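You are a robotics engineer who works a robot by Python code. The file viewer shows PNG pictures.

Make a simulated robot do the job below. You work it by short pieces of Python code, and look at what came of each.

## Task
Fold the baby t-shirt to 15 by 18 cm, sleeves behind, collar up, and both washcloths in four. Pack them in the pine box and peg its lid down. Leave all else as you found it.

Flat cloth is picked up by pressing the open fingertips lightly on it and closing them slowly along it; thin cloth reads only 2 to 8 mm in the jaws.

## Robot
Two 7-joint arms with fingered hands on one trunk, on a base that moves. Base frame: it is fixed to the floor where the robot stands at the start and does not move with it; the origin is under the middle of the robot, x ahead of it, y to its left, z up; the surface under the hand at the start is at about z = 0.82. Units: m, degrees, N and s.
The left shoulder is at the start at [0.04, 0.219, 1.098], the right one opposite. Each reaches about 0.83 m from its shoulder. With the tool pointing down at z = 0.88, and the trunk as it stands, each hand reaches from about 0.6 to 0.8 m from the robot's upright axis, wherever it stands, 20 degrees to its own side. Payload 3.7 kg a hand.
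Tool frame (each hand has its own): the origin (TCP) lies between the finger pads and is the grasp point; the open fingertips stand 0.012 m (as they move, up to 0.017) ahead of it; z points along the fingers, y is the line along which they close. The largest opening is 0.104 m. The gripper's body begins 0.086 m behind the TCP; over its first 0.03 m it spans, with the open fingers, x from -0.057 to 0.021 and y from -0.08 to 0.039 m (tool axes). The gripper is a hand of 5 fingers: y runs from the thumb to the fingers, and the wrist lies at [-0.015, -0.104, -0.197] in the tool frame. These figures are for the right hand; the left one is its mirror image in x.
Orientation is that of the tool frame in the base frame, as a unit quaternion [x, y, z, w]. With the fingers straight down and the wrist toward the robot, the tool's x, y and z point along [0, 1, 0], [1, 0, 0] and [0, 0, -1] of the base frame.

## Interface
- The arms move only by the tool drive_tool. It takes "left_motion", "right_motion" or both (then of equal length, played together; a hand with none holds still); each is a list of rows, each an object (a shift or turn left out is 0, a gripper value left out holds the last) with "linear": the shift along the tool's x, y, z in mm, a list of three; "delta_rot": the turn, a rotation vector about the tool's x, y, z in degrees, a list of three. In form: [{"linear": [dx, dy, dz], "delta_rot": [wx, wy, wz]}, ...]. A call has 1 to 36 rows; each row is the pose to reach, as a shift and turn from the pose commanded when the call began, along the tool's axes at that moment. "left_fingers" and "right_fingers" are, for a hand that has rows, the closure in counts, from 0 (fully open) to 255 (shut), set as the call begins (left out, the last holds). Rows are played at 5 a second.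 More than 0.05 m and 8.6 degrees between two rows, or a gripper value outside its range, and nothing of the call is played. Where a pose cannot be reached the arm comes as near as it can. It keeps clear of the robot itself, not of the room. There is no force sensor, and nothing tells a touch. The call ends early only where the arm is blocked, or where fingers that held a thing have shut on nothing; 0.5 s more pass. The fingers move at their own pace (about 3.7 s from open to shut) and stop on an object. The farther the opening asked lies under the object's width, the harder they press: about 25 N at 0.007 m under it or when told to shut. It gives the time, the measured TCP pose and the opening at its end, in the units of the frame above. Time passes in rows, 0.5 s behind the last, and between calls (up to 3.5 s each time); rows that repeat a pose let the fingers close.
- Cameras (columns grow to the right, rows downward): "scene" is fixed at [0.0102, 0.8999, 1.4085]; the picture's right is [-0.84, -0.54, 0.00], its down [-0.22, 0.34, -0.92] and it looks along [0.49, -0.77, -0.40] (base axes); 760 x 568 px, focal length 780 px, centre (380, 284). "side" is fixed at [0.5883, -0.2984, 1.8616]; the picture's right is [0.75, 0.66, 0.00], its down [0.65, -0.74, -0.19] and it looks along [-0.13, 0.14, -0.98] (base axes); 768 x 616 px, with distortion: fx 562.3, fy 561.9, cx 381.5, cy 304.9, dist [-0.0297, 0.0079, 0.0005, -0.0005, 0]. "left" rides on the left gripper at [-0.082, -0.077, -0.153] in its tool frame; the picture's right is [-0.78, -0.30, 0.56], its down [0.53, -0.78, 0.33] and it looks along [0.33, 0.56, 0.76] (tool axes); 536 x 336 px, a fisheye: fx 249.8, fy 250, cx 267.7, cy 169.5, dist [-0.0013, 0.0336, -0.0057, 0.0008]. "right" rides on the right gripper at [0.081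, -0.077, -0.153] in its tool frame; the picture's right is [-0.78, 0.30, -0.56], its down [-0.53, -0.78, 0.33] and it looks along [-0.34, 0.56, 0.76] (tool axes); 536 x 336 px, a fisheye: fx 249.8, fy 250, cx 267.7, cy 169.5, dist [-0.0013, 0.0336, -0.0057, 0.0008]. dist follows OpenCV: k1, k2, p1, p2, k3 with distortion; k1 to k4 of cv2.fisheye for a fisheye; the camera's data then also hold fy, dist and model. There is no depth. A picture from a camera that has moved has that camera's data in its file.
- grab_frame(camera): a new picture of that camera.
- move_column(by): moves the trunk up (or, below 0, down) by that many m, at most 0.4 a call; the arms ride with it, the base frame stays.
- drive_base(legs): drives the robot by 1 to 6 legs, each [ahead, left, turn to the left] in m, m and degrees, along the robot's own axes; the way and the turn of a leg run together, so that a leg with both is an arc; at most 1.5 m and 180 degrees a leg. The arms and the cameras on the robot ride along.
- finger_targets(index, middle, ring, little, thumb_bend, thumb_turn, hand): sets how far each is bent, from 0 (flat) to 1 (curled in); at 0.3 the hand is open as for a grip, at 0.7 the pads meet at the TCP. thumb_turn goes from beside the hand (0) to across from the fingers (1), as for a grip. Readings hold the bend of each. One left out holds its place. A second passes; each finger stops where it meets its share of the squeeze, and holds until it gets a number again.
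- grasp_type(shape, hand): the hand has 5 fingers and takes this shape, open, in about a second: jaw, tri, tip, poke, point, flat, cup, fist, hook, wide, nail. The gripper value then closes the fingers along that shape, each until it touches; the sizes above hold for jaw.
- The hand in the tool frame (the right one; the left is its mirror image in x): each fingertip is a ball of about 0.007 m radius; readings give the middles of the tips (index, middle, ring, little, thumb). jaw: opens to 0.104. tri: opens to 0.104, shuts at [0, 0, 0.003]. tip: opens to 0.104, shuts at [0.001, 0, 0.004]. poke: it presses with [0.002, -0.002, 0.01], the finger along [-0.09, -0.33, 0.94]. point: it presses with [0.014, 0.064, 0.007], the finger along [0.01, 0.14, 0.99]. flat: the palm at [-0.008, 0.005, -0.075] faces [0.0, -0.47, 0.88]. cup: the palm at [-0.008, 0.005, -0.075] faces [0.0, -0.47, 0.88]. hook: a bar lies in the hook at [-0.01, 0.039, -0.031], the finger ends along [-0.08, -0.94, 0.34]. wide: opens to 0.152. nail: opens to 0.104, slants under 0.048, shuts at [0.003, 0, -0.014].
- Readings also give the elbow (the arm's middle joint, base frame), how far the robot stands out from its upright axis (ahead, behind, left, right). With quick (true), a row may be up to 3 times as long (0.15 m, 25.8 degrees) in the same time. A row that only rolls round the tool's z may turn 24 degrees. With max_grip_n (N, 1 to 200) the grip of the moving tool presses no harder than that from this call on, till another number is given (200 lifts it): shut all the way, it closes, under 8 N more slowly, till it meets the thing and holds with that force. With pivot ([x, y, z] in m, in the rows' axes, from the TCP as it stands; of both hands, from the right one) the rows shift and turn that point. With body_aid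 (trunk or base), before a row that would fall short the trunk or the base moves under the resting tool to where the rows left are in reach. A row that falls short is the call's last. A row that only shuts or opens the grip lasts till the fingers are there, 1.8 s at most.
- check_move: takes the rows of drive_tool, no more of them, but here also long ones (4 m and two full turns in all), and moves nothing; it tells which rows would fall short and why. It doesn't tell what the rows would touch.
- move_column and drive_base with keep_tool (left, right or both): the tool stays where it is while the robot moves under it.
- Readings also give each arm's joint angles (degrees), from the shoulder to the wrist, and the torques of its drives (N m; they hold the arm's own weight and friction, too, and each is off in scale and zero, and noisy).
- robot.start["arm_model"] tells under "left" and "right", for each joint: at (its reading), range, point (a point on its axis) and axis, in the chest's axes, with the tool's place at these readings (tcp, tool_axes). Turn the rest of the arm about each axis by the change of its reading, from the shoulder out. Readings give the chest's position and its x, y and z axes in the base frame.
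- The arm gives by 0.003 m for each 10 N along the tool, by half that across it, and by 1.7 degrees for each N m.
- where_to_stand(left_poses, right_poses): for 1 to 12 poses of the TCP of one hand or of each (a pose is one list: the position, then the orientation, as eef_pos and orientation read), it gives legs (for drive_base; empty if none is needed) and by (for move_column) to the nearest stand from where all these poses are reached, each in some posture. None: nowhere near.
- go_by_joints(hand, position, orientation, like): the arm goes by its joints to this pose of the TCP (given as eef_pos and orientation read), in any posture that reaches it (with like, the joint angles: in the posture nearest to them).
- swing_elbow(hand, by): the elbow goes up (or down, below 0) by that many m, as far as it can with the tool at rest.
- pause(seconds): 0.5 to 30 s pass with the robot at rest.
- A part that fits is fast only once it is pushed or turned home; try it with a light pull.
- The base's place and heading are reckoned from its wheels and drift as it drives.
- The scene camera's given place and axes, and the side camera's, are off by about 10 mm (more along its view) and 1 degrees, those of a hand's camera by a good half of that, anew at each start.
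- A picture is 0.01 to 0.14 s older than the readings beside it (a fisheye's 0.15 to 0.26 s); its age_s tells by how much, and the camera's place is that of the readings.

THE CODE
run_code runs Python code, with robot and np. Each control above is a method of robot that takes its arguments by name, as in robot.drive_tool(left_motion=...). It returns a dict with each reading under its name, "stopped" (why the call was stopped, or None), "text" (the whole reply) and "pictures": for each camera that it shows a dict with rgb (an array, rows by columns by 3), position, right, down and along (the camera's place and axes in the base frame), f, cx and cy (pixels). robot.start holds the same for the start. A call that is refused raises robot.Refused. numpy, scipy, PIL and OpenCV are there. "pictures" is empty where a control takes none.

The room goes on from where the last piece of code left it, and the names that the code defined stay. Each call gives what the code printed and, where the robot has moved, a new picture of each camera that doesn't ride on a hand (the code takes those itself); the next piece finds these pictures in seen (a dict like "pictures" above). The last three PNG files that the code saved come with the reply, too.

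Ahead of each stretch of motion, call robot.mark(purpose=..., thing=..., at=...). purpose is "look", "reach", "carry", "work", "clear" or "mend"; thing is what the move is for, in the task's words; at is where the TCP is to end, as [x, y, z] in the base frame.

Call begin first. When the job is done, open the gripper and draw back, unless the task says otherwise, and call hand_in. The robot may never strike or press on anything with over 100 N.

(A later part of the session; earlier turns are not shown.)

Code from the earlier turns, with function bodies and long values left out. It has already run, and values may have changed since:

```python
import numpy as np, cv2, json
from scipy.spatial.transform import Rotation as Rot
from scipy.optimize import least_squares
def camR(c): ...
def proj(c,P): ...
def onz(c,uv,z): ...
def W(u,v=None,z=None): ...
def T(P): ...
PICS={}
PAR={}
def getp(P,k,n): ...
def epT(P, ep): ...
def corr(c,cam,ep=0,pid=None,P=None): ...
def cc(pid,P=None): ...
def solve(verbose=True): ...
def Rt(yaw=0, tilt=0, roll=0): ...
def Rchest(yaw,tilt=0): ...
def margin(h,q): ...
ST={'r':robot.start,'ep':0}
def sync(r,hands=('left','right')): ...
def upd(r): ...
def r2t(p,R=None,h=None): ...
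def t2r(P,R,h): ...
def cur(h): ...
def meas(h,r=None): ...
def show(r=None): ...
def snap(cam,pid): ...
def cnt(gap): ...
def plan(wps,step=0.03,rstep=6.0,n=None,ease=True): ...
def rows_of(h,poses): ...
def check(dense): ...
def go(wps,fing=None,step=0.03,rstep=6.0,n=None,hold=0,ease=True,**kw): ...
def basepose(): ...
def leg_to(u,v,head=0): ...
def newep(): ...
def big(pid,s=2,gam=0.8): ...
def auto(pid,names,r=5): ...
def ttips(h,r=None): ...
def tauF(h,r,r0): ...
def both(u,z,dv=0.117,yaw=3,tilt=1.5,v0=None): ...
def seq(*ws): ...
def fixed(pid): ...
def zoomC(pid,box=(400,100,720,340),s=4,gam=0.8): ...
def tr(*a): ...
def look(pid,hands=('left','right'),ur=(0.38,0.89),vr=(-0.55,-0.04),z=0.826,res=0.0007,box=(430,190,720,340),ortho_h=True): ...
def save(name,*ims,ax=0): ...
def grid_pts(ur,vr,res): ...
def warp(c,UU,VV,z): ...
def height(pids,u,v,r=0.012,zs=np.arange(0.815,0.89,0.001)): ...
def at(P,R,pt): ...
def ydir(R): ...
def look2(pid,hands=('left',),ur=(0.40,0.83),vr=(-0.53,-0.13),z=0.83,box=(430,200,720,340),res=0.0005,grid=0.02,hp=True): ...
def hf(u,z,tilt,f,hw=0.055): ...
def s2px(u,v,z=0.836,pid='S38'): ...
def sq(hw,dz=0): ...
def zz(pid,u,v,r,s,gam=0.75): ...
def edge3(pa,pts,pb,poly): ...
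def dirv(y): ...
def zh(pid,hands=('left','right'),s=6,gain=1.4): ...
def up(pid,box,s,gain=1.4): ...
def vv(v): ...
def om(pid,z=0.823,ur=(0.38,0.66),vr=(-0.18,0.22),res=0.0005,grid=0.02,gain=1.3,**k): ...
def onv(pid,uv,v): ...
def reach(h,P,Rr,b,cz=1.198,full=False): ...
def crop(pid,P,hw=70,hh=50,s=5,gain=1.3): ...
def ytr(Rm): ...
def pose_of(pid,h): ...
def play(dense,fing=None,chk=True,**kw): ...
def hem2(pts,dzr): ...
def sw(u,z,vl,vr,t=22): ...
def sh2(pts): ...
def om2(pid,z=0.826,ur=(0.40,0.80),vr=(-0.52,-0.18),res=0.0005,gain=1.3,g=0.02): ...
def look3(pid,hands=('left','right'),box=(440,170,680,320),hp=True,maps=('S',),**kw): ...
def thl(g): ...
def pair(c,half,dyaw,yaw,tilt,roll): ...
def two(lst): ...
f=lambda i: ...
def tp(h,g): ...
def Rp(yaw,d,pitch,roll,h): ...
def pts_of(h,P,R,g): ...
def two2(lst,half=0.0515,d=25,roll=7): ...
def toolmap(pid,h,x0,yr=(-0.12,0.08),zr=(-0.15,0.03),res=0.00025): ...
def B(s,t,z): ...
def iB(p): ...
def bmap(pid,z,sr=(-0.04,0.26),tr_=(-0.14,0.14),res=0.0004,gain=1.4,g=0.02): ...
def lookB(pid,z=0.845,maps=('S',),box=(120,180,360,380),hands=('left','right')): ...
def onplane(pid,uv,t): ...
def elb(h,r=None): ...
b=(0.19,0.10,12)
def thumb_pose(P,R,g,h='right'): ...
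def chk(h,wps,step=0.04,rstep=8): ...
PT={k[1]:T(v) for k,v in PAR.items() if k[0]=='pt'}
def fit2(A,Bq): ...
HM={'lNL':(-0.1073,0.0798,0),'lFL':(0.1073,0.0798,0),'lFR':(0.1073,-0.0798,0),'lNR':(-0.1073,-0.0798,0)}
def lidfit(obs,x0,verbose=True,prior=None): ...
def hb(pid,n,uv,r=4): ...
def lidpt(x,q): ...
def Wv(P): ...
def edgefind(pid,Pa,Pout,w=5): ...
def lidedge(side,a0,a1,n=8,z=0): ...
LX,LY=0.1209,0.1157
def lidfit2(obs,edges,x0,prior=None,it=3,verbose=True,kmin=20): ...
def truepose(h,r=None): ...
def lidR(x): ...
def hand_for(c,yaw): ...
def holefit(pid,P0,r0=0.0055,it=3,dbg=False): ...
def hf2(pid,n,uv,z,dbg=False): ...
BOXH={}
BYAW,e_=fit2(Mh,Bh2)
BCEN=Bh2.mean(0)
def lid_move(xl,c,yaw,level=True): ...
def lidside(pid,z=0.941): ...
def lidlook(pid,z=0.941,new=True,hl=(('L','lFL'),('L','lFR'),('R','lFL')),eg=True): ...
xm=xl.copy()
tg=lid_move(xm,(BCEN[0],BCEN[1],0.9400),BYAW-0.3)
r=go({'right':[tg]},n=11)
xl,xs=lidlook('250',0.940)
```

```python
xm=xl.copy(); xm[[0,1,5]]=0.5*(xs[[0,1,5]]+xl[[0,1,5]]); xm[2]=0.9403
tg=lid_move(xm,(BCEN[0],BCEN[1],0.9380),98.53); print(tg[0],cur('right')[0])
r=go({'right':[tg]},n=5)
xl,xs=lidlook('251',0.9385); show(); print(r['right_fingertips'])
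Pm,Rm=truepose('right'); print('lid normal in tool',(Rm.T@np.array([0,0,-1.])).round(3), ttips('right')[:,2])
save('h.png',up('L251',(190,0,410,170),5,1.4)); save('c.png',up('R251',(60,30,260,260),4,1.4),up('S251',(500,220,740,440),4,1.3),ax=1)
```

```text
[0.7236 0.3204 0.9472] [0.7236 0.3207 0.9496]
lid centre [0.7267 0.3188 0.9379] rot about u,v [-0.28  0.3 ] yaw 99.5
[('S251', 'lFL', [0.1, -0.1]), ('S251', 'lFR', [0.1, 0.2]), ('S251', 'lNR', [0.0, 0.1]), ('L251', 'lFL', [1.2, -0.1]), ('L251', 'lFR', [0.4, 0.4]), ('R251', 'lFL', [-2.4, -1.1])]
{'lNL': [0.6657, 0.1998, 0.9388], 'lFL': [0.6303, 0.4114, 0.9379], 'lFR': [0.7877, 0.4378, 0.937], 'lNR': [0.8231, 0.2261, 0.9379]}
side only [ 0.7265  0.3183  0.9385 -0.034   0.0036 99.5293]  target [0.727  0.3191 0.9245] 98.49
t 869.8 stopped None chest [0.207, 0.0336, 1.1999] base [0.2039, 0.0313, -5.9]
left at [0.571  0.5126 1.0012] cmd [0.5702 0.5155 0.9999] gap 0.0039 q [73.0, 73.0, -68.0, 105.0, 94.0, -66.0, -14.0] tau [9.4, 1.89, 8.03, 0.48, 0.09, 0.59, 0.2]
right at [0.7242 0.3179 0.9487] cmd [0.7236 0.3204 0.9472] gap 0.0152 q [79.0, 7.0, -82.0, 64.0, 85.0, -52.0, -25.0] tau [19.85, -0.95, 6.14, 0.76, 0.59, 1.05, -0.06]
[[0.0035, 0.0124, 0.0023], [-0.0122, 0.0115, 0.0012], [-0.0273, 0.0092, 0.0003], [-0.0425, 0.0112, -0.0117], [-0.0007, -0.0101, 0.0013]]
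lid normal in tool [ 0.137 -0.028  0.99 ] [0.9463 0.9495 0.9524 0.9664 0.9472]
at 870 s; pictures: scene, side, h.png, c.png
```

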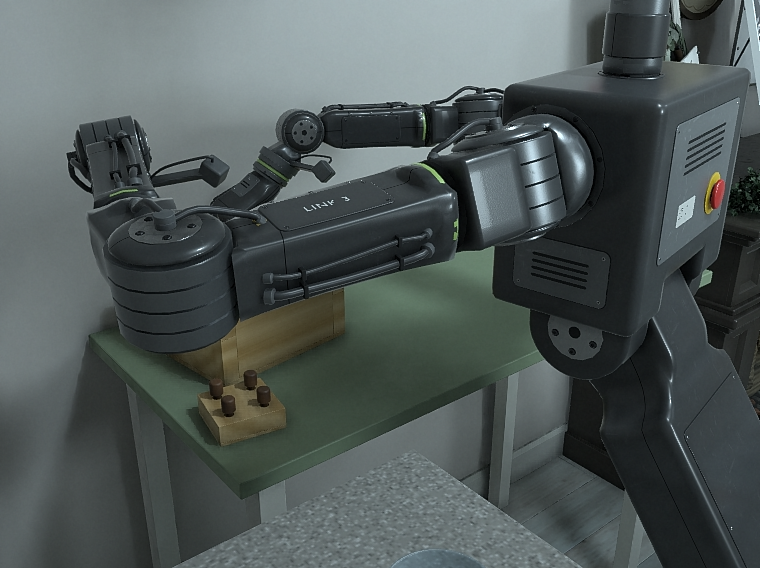

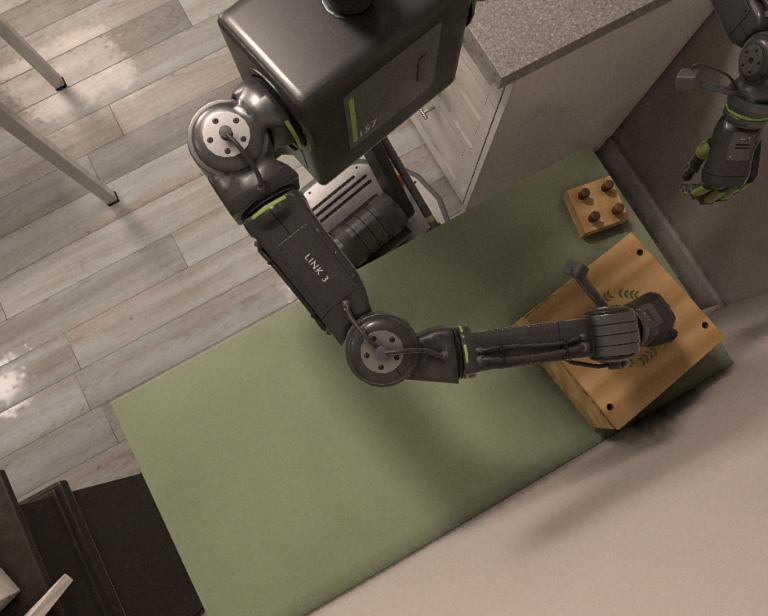

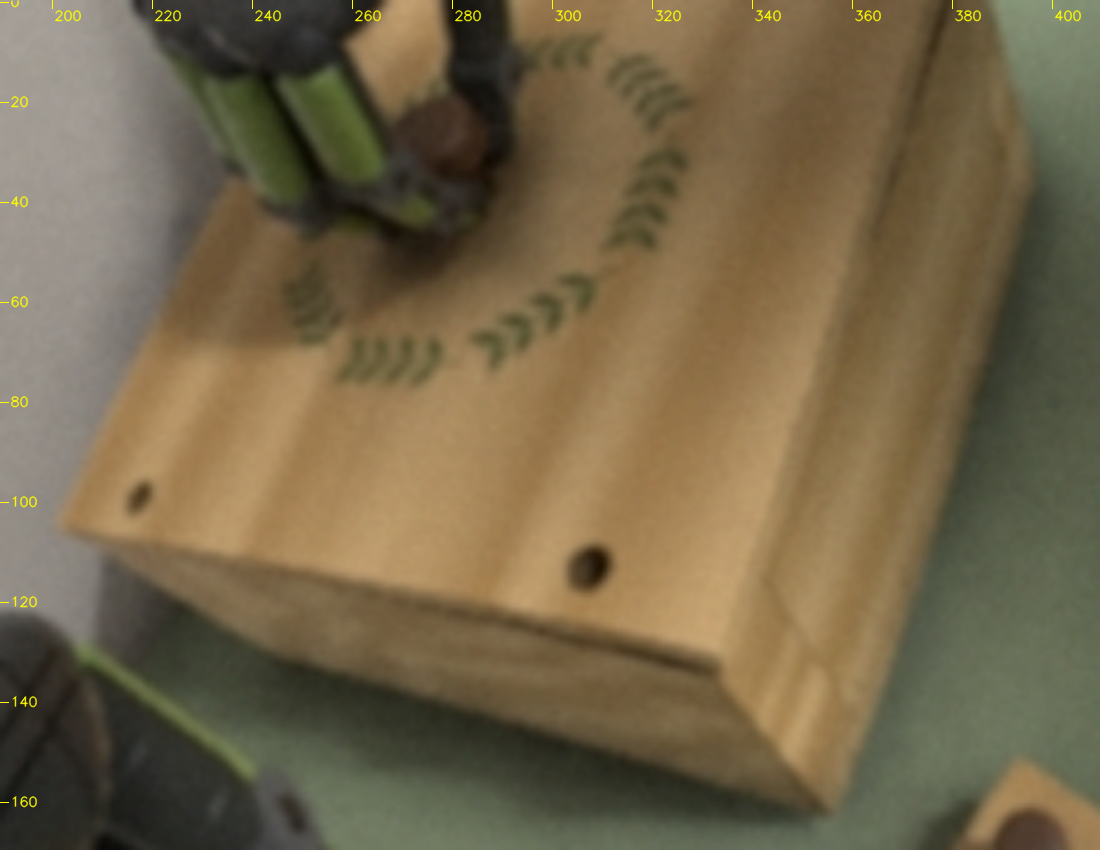

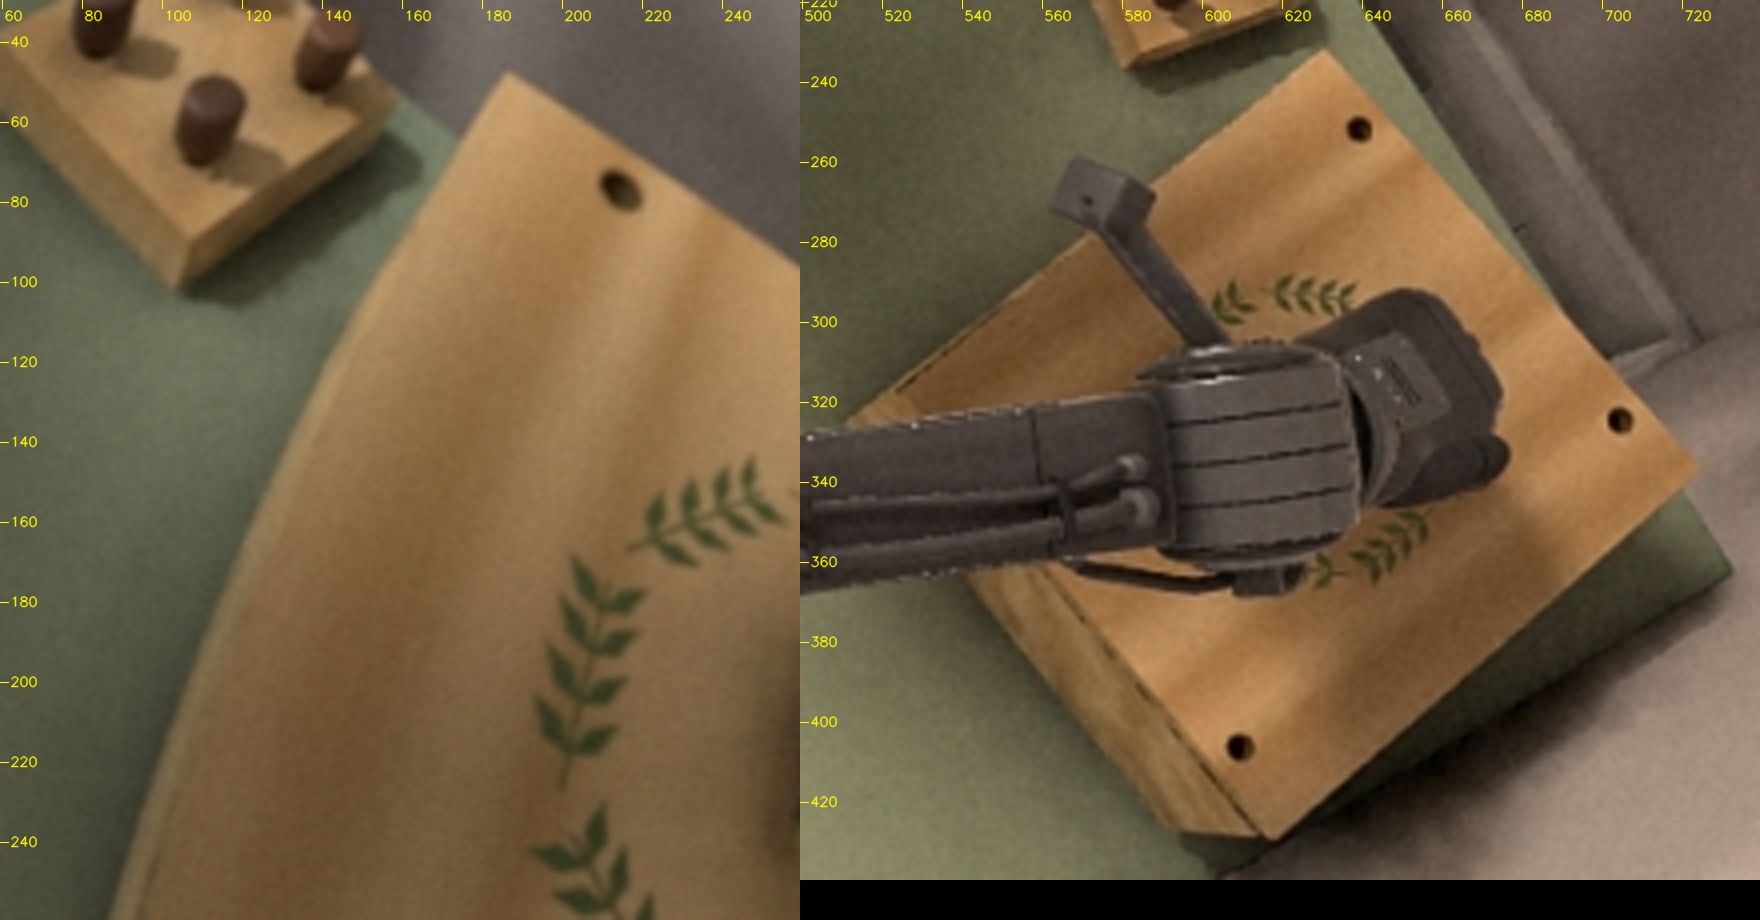

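```python
Pm0,Rm0=truepose('right')
xm=xs.copy(); xm[2]=0.9385; xm[3:5]=0
tg=lid_move(xm,(BCEN[0],BCEN[1],0.9381),98.6); print(tg[0],cur('right')[0])
r=go({'right':[tg]},n=4,ease=False)
xl,xs=lidlook('252',0.9385); show(); print(r['right_fingertips'])
Pm,Rm=truepose('right'); print('hand turned',np.degrees(T(Rot.from_matrix(Rm@Rm0.T).as_rotvec())).round(2),Pm-Pm0)
save('h.png',up('L252',(190,0,410,170),5,1.4))
```

```text
[0.7241 0.3213 0.9468] [0.7236 0.3204 0.9472]
lid centre [0.727  0.3194 0.9372] rot about u,v [-0.57  0.14] yaw 98.84
[('S252', 'lFL', [0.1, -0.1]), ('S252', 'lFR', [0.1, 0.2]), ('S252', 'lNR', [0.0, 0.1]), ('L252', 'lFL', [1.1, -0.1]), ('L252', 'lFR', [0.5, 0.1]), ('R252', 'lFL', [-1.9, -0.8])]
{'lNL': [0.6647, 0.2011, 0.9386], 'lFL': [0.6317, 0.4131, 0.9365], 'lFR': [0.7894, 0.4377, 0.9359], 'lNR': [0.8224, 0.2256, 0.9379]}
side only [ 0.7268  0.3185  0.9384 -0.061  -0.0023 98.9445]  target [0.727  0.3191 0.9245] 98.49
t 870.7 stopped None chest [0.207, 0.0336, 1.1999] base [0.2039, 0.0313, -5.9]
left at [0.5711 0.5128 1.0012] cmd [0.5702 0.5155 0.9999] gap 0.0039 q [73.0, 73.0, -68.0, 105.0, 94.0, -66.0, -14.0] tau [9.47, 1.54, 7.92, 0.27, 0.05, 0.6, 0.17]
right at [0.7241 0.3189 0.9484] cmd [0.7241 0.3213 0.9468] gap 0.0152 q [79.0, 7.0, -82.0, 64.0, 84.0, -52.0, -24.0] tau [19.82, -1.62, 5.99, 0.69, 0.53, 1.03, -0.09]
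[[0.0032, 0.0112, 0.0026], [-0.0122, 0.0115, 0.0012], [-0.0273, 0.0092, 0.0003], [-0.0425, 0.0112, -0.0117], [-0.0007, -0.0101, 0.0013]]
hand turned [-0.39 -0.29 -0.5 ] [-0.0001  0.001  -0.0003]
at 871 s; pictures: scene, side, h.png
```

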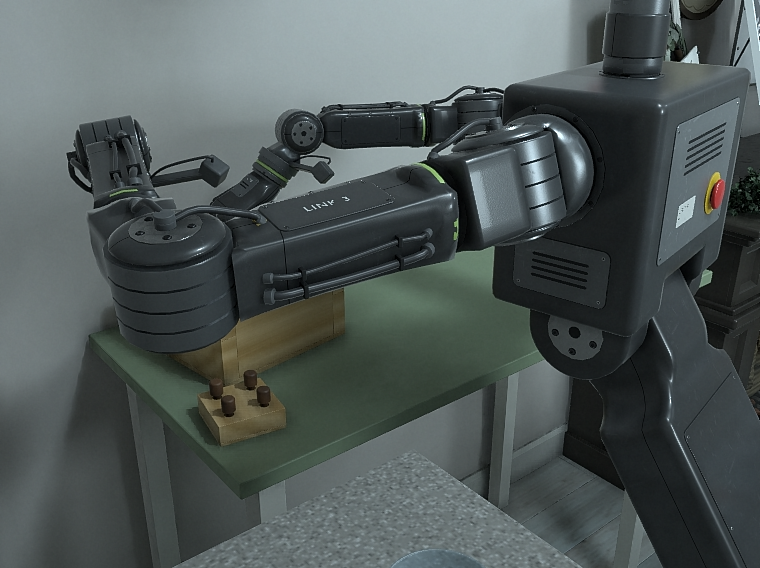

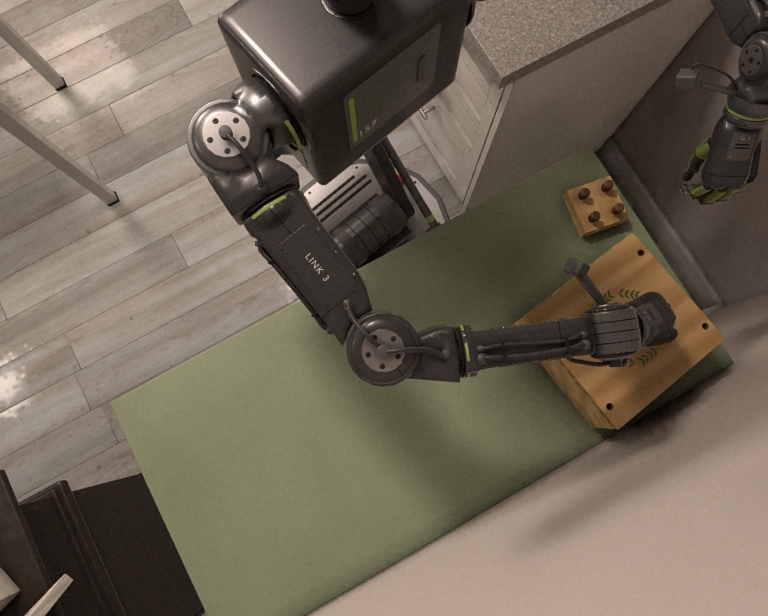

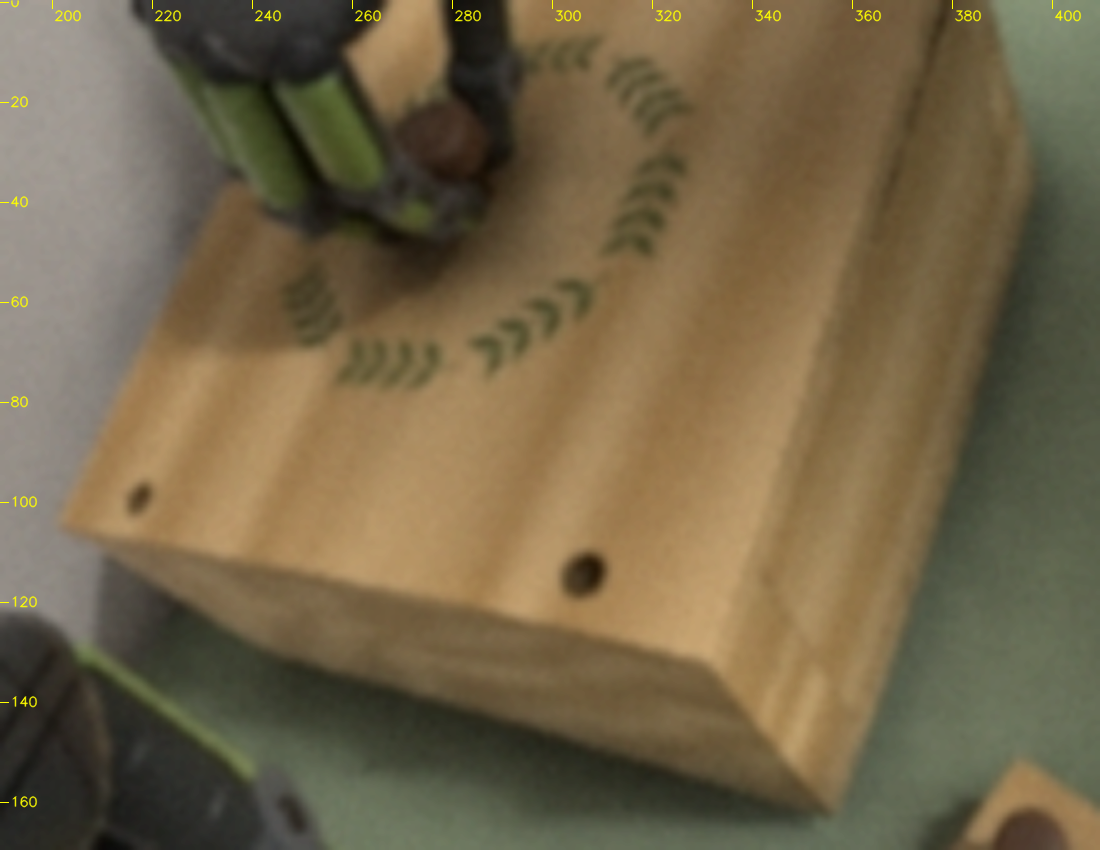

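```python
xm=np.array([0.7270,0.3192,0.938,0,0,98.9])
tg=lid_move(xm,(BCEN[0],BCEN[1],0.9378),98.5)
tg=(tg[0],Rot.from_rotvec(W(np.radians(0.3),0,0)).as_matrix()@tg[1])
r=go({'right':[tg]},n=3,ease=False)
xl,xs=lidlook('253',0.9375)
ok=abs(0.5*(xs[5]+xl[5])-98.52)<0.3 and np.linalg.norm(xs[:2]-BCEN[:2])<0.001
print('ok',ok)
if ok:
    robot.mark(purpose='clear',thing='lid of the pine box',at=W(0.72,0.10,1.0).tolist())
    P,R=cur('right'); r=go({'right':[(P+[0,0,0.0005],R)]},fing={'right':cnt(0.021)},n=7,ease=False)
    xl,xs=lidlook('254',0.9375); print(r['right_finger_gap'],r['right_fingertips'],ttips('right')[:,2])
```

```text
lid centre [0.7271 0.3193 0.937 ] rot about u,v [-0.23  0.03] yaw 98.4
[('S253', 'lFL', [0.1, -0.1]), ('S253', 'lFR', [0.1, 0.2]), ('S253', 'lNR', [0.0, 0.1]), ('L253', 'lFL', [1.1, -0.1]), ('L253', 'lFR', [0.5, 0.1]), ('R253', 'lFL', [-1.8, -0.8])]
{'lNL': [0.6639, 0.2015, 0.9375], 'lFL': [0.6325, 0.4137, 0.9367], 'lFR': [0.7904, 0.4371, 0.9365], 'lNR': [0.8218, 0.2248, 0.9373]}
side only [ 0.727   0.3189  0.9375 -0.027  -0.0058 98.4674]  target [0.727  0.3191 0.9245] 98.49
ok True
lid centre [0.7279 0.3193 0.9359] rot about u,v [0.48 0.39] yaw 98.34
[('S254', 'lFL', [0.1, -0.1]), ('S254', 'lFR', [0.1, 0.2]), ('S254', 'lNR', [-0.0, 0.1]), ('L254', 'lFL', [0.9, 0.1]), ('L254', 'lFR', [0.5, 0.1]), ('R254', 'lFL', [-1.6, -1.0])]
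{'lNL': [0.6644, 0.2016, 0.9354], 'lFL': [0.6333, 0.4139, 0.9374], 'lFR': [0.7913, 0.4371, 0.9365], 'lNR': [0.8224, 0.2247, 0.9345]}
side only [ 0.7274  0.3188  0.9375  0.0079  0.0028 98.1876]  target [0.727  0.3191 0.9245] 98.49
0.0216 [[0.0042, 0.0139, 0.0031], [-0.0127, 0.0145, 0.0018], [-0.027, 0.0122, 0.0002], [-0.0433, 0.0136, -0.0118], [-0.0016, -0.0125, 0.0008]] [0.9442 0.9478 0.9513 0.9655 0.9464]
at 874 s; pictures: scene, side
```

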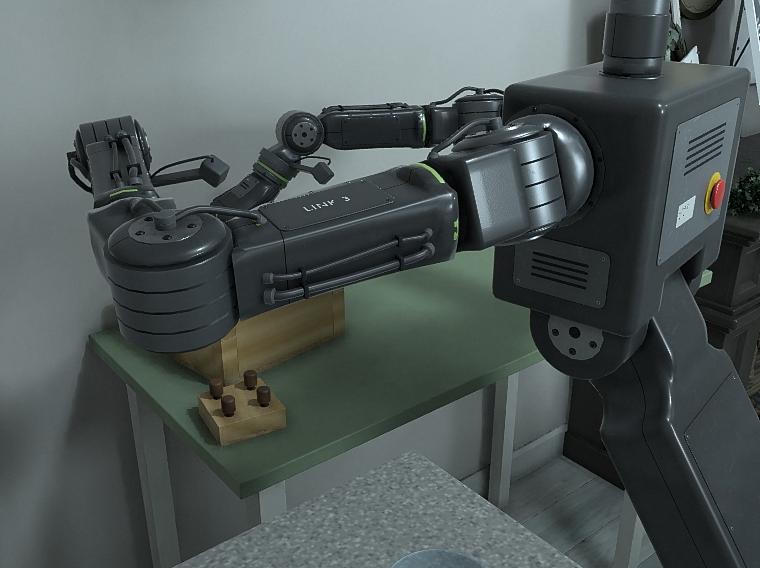

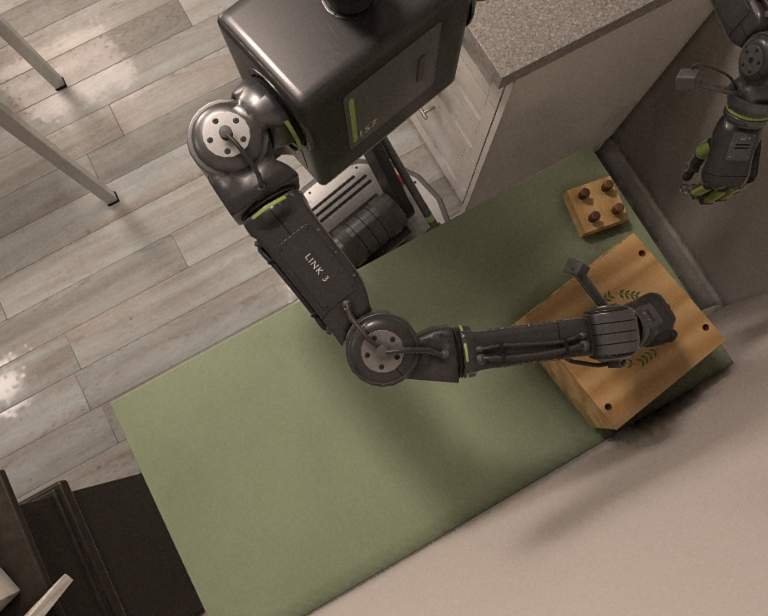

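```python
P,R=cur('right')
r=play({'right':[(P+[0,0,dz],R) for dz in(0.0015,0.0025,0.004,0.005,0.006,0.007)]},fing={'right':cnt(0.048)})
xl,xs=lidlook('255',0.9368); print(r['right_finger_gap'],r['right_fingertips'],ttips('right')[:,2])
save('h.png',big('R255'),big('L255'))
```

```text
lid centre [0.7272 0.3192 0.9356] rot about u,v [0.15 0.35] yaw 98.51
[('S255', 'lFL', [0.1, -0.1]), ('S255', 'lFR', [0.1, 0.1]), ('S255', 'lNR', [-0.0, 0.1]), ('L255', 'lFL', [1.1, -0.1]), ('L255', 'lFR', [0.5, 0.1]), ('R255', 'lFL', [-1.4, -0.7])]
{'lNL': [0.6642, 0.2013, 0.9357], 'lFL': [0.6324, 0.4135, 0.9364], 'lFR': [0.7903, 0.4371, 0.9355], 'lNR': [0.822, 0.2249, 0.9348]}
side only [ 0.7269  0.3187  0.9368 -0.0091  0.0055 98.4357]  target [0.727  0.3191 0.9245] 98.49
0.049 [[0.0055, 0.0317, 0.0044], [-0.0109, 0.0305, 0.0042], [-0.0268, 0.0307, 0.0], [-0.0425, 0.0349, -0.012], [0.0002, -0.0317, 0.0026]] [0.9516 0.954  0.9604 0.9745 0.952 ]
at 875 s; pictures: scene, side, h.png
```

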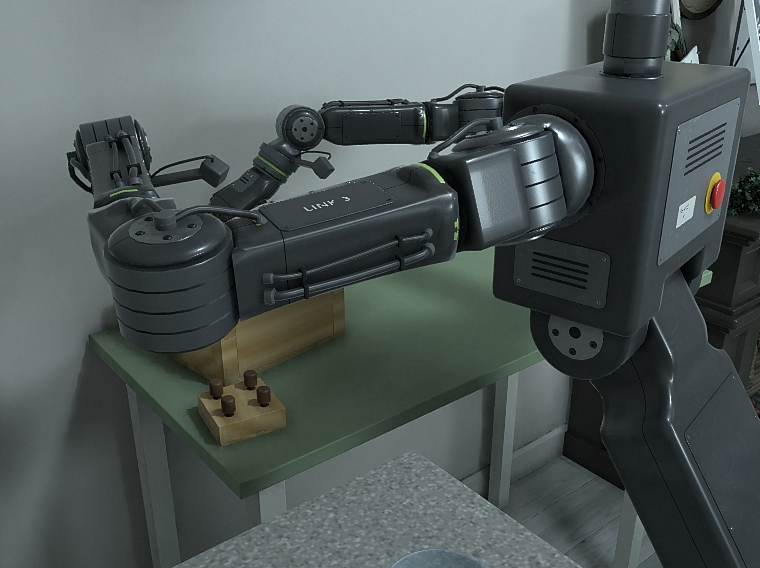

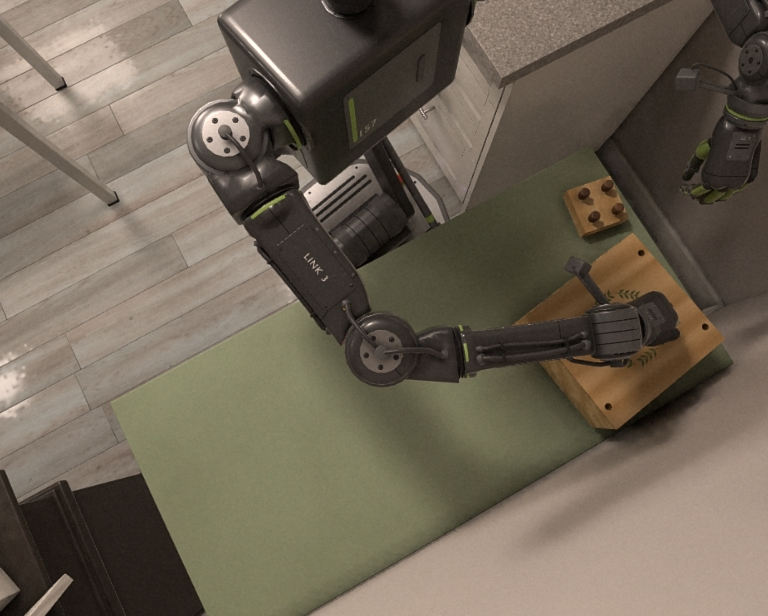

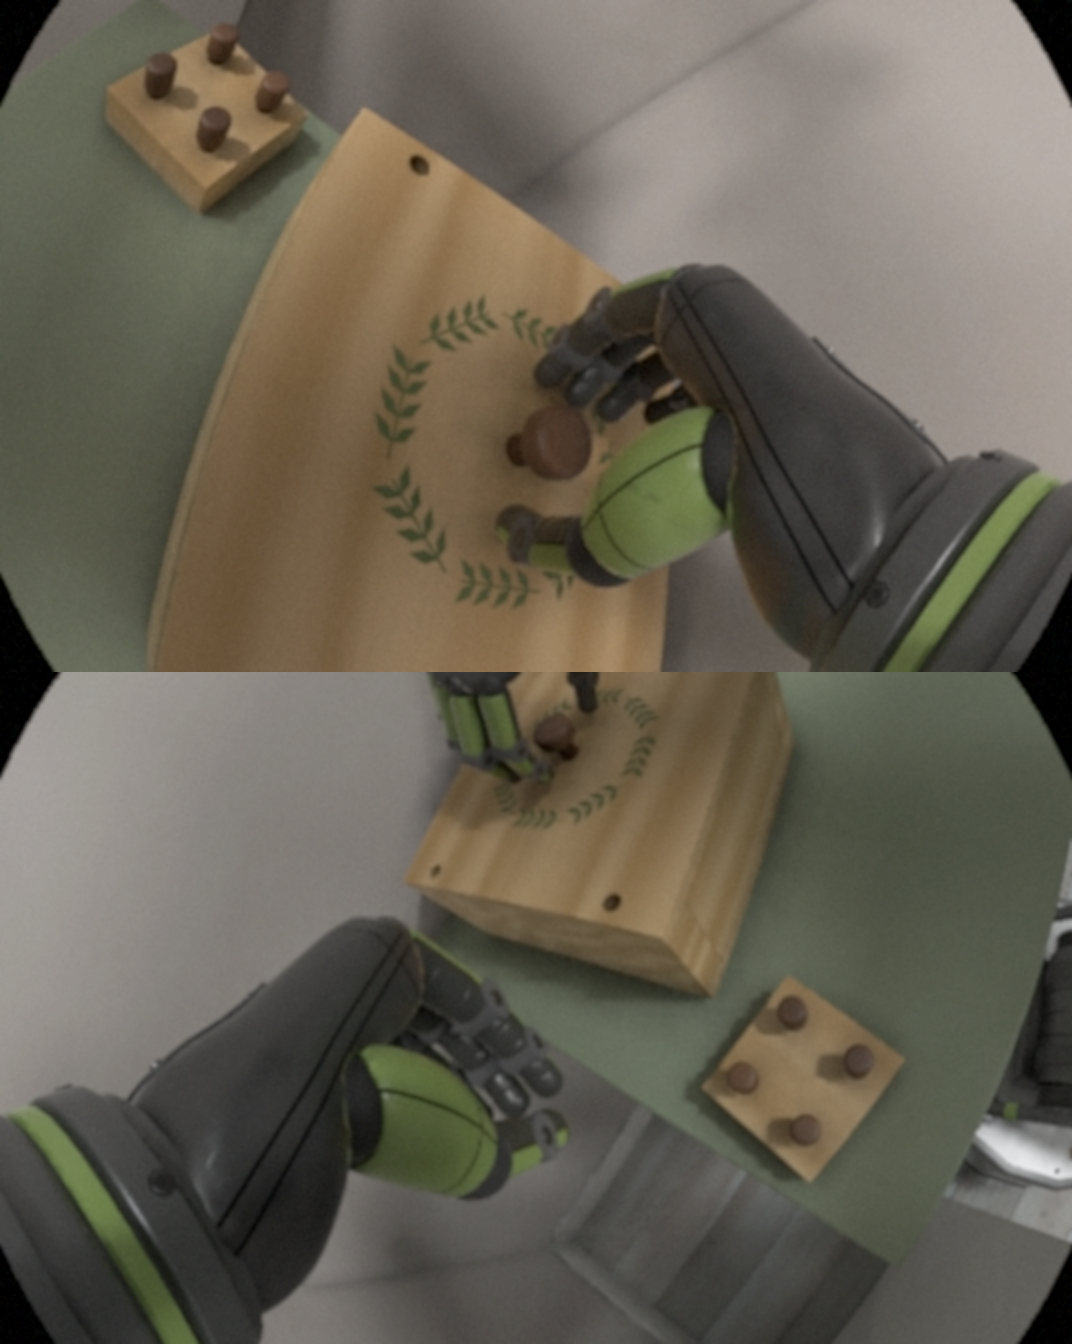

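```python
YP=-9; RPg=Rt(YP,0,0); OFFL=np.array([-0.0005,0.0028,-0.0012]); GP=np.array([0.002,0.001,0.0])
def pegpose(n,dz=0): 
    p=at((PT[n][0],PT[n][1],0.869+dz),RPg,GP); return (p[0]+OFFL,p[1])
for n in('pFL','pNL','pFR','pNR'): print(n,reach('left',*pegpose(n),b,full=True))
for n in BOXH: print(n,reach('left',BOXH[n]+[0,0,0.035],Rt(-5,0,0),b,full=True))
PRk=np.array([0.70,0.02,0.985]); RRk=Rt(70,8,0); print(reach('right',PRk,RRk,b,full=True))
P,R=cur('right'); Pl,Rl=cur('left'); hv=pegpose('pFL',0.035)
robot.mark(purpose='reach',thing='peg',at=W(*pegpose('pFL')[0]).tolist())
r=go({'right':[(P+[0,0,0.028],R),(P+[-0.003,-0.04,0.05],Rt(84,2,0)),((0.705,0.13,1.0),Rt(75,6,0)),(PRk,RRk)],
      'left':[(Pl+0.06*(hv[0]-Pl),Rt(-29,-5,0)),(Pl+0.25*(hv[0]-Pl),Rt(-24,-4,0)),(hv[0]+[0.003,0.005,0.025],Rt(-12,-1,0)),hv]},fing={'left':cnt(0.030)},step=0.028)
show(); print(elb('left'),ttips('left'))
snap('left','L256'); snap('right','R256'); fixed('256')
c=cc('L256'); print({n:proj(c,PAR[('pt',n)]).round(1) for n in('pFL','pNL','pFR','pNR')})
save('h.png',big('L256'),big('R256')); save('c.png',up('L256',(220,150,400,330),5,1.4))
```

```text
pFL (array([ 64.,  78., -90., 122.,  47., -41.,  40.]), 0.0, array([0.199, 0.637, 1.161]))
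pNL (array([ 61.,  86., -91., 129.,  44., -37.,  42.]), 0.0, array([0.156, 0.637, 1.179]))
pFR (array([ 63.,  74., -90., 128.,  38., -47.,  51.]), 0.0, array([0.219, 0.634, 1.149]))
pNR (array([ 59.,  82., -91., 135.,  33., -45.,  53.]), 0.0, array([0.176, 0.637, 1.166]))
bNL (array([ 81.,  61., -87., 114.,  59., -59.,  44.]), 0.0, array([0.298, 0.618, 1.173]))
bFL (array([ 82.,  37., -85.,  70.,  72., -53.,  20.]), 0.0, array([0.407, 0.548, 1.166]))
bFR (array([ 83.,  11., -87.,  64.,  59., -60.,  43.]), 0.0, array([0.485, 0.425, 1.164]))
bNR (array([ 85.,  25., -92., 108.,  49., -74.,  73.]), 0.0, array([0.451, 0.496, 1.172]))
(array([ 80.,  63., -84., 108.,  98., -46., -19.]), 0.0, array([ 0.491, -0.341,  1.173]))
t 879.5 stopped None chest [0.2054, 0.0317, 1.1985] base [0.2039, 0.0313, -5.9]
left at [0.5374 0.4592 0.9047] cmd [0.5366 0.4615 0.9028] gap 0.0292 q [58.0, 78.0, -75.0, 124.0, 55.0, -48.0, 34.0] tau [6.95, 4.23, 6.94, 1.12, -0.41, 0.67, 0.13]
right at [0.7009 0.0181 0.9852] cmd [0.7   0.02  0.985] gap 0.049 q [71.0, 62.0, -72.0, 106.0, 96.0, -51.0, -20.0] tau [11.79, 1.88, 5.6, 0.16, 0.48, 0.74, -0.05]
[0.1875 0.6367 1.1559] [[0.5578 0.4495 0.9003]
 [0.561  0.4676 0.9005]
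 [0.5631 0.4835 0.9045]
 [0.5687 0.4965 0.9164]
 [0.5144 0.4618 0.9018]]
{'pFL': array([286. , 222.8]), 'pNL': array([305.3, 275.3]), 'pFR': array([334. , 194.9]), 'pNR': array([359.9, 249.2])}
at 879 s; pictures: scene, side, h.png, c.png
```

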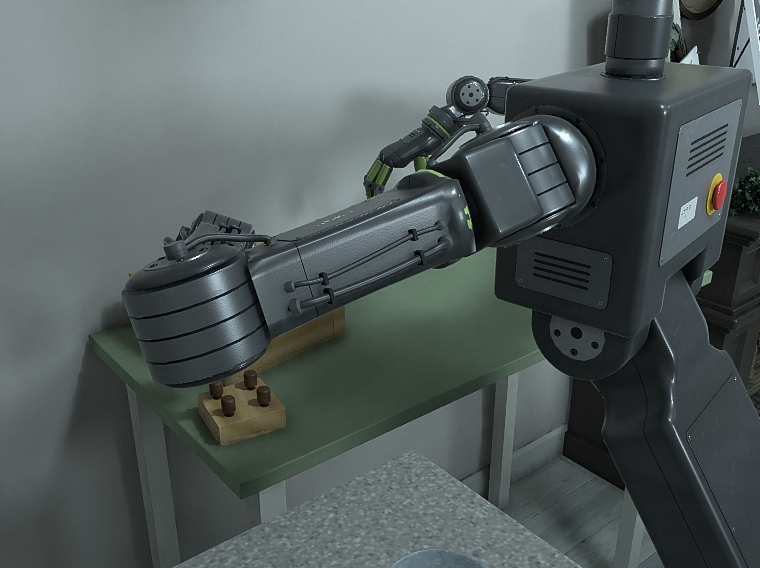

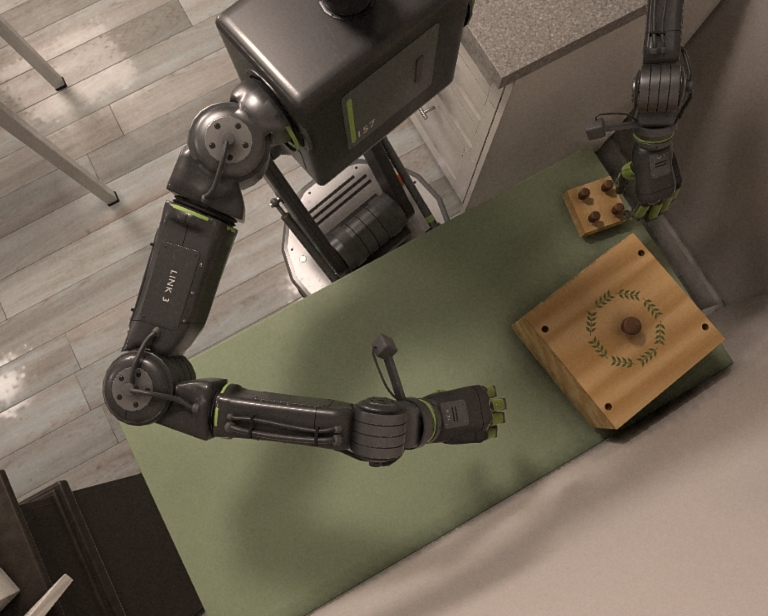

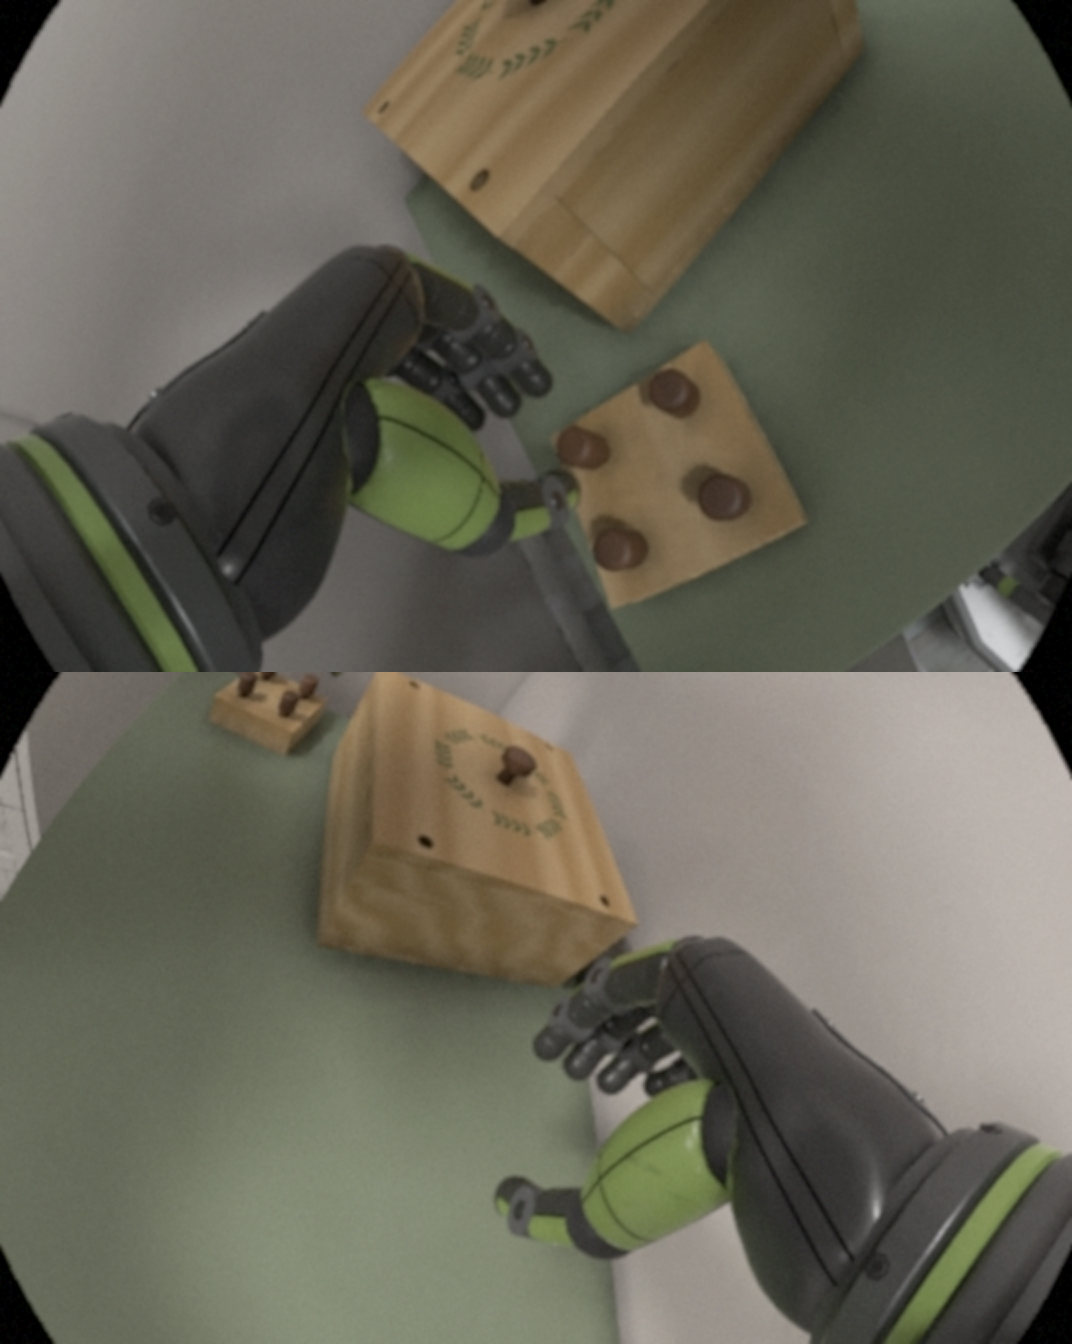

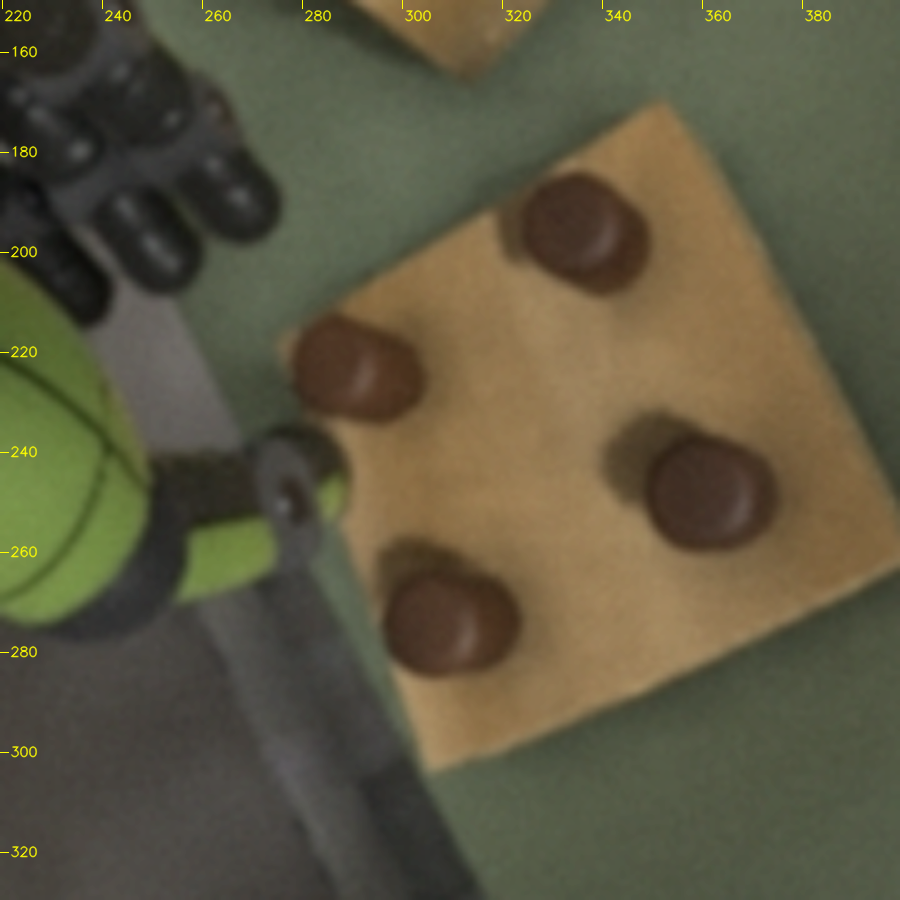

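```python
ZL=0.9363
xs=lidside('S256',ZL); print(xs.round(4))
LH={bn:T(onz(cc('S256'),holefit('S256',np.r_[BOXH[bn][:2],ZL],dbg=True),ZL)) for bn in BOXH}
print({n:((LH[n]-BOXH[n])[:2]*1000).round(1) for n in LH})
def camoff(pid,obs,sp=0.002,sr=0.25,verbose=True):
    """obs: [(table point, uv, sigma px)] -> stores this picture's pose offset; gives the hand's true pose"""
    x=PICS[pid]; h=x['cam']
    def res(o):
        P=dict(PAR); P[('off',pid)]=o; c=cc(pid,P)
        return np.concatenate([(proj(c,W(*p))-np.array(uv))/s for p,uv,s in obs]+[o[:3]/sp,o[3:]/np.radians(sr)])
    s=least_squares(res,np.zeros(6),x_scale=0.01); PAR[('off',pid)]=s.x
    if verbose: print(pid,'off mm',(T(epT(PAR,ST['ep'])[0]@s.x[:3])*1000).round(1),'deg',np.degrees(s.x[3:]).round(2),'res',[np.round(proj(cc(pid),W(*p))-uv,1).tolist() for p,uv,_ in obs])
    return s.x
def toolpose(pid,r=None):
    """true tool pose that goes with the (corrected) picture"""
    h=PICS[pid]['cam']; P,R=truepose(h,r); c0=cc(pid,{k:v for k,v in PAR.items() if k!=('off',pid)}); c1=cc(pid)
    D=camR(c1)@camR(c0).T; return T(c1['position']+D@(W(*P)-c0['position'])),D@R
o=[(PT['pFL'],(285,221.5),0.8),(PT['pNL'],(303.8,273.5),0.8),(PT['pFR'],(332.3,193.3),0.8),(PT['pNR'],(358.3,247.3),0.8),(LH['bNL'],holefit('L256',LH['bNL']),0.5),(LH['bFL'],holefit('L256',LH['bFL']),0.7)]
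camoff('L256',o); Pt,Rt_=toolpose('L256'); print(Pt,meas('left'),pegpose('pFL',0.035)[0]-OFFL)
```

```text
[ 0.727   0.3189  0.9363 -0.0022  0.0071 98.4371]
S256 hole at [0.6325 0.4134 0.9363] r 0.0054 rms 0.13
S256 hole at [0.7899 0.4367 0.9363] r 0.0054 rms 0.09
S256 hole at [0.8217 0.2244 0.9363] r 0.0055 rms 0.11
S256 hole at [0.6645 0.2011 0.9363] r 0.0053 rms 0.13
{'bNL': array([ 0.2, -0.4]), 'bFL': array([ 0. , -0.5]), 'bFR': array([ 0., -0.]), 'bNR': array([0.4, 0.3])}
L256 off mm [-2.9 -1.   2.7] deg [ 0.02 -0.05 -0.24] res [[0.3, 0.4], [0.6, -0.1], [-0.1, 1.0], [-0.5, 0.1], [-0.2, -0.5], [0.2, -0.4]]
[0.5349 0.4579 0.9075] [0.5374 0.4592 0.9047] [0.5371 0.4587 0.904 ]
at 879 s; pictures: none, as the robot has not moved
```

```python
Pc,Rc_=cur('left'); want=pegpose('pFL')[0]-OFFL; DCOR=Pc-Pt; print(DCOR)
Pg=want+DCOR*[0.9,1,0.85]
robot.mark(purpose='reach',thing='peg',at=W(*want).tolist())
r=go({'left':[(Pg,RPg)]},step=0.012); print(ttips('left'))
snap('left','L257')
r=go({'left':[(Pg,RPg)]},fing={'left':255},n=5,ease=False)
show(); print(r['left_fingertips']); rfree=r
snap('left','L258'); fixed('258')
save('h.png',up('L257',(215,160,335,280),7,1.6),up('L258',(215,160,335,280),7,1.6),ax=1); save('c.png',up('C258',(190,360,300,450),7,1.5),up('S258',(565,160,665,245),8,1.3),ax=1)
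```

```text
[ 0.0017  0.0036 -0.0047]
[[0.5592 0.4505 0.862 ]
 [0.5624 0.4686 0.8621]
 [0.5645 0.4845 0.8661]
 [0.5701 0.4976 0.878 ]
 [0.5159 0.4628 0.8635]]
t 883.6 stopped None chest [0.2052, 0.0316, 1.1994] base [0.2039, 0.0313, -5.9]
left at [0.5392 0.4601 0.8666] cmd [0.5387 0.4623 0.865 ] gap 0.0064 q [56.0, 75.0, -79.0, 121.0, 49.0, -44.0, 37.0] tau [7.51, 4.3, 7.03, 1.74, -0.34, 0.5, 0.15]
right at [0.7005 0.0183 0.9856] cmd [0.7   0.02  0.985] gap 0.049 q [71.0, 62.0, -72.0, 106.0, 95.0, -50.0, -20.0] tau [12.29, 2.08, 5.44, 0.16, 0.5, 0.74, -0.04]
[[-0.0068, 0.0128, 0.004], [0.0111, 0.009, 0.0046], [0.0281, 0.0061, -0.0004], [0.0433, 0.0073, -0.0122], [0.0002, -0.0115, 0.0022]]
at 884 s; pictures: scene, side, h.png, c.png
```

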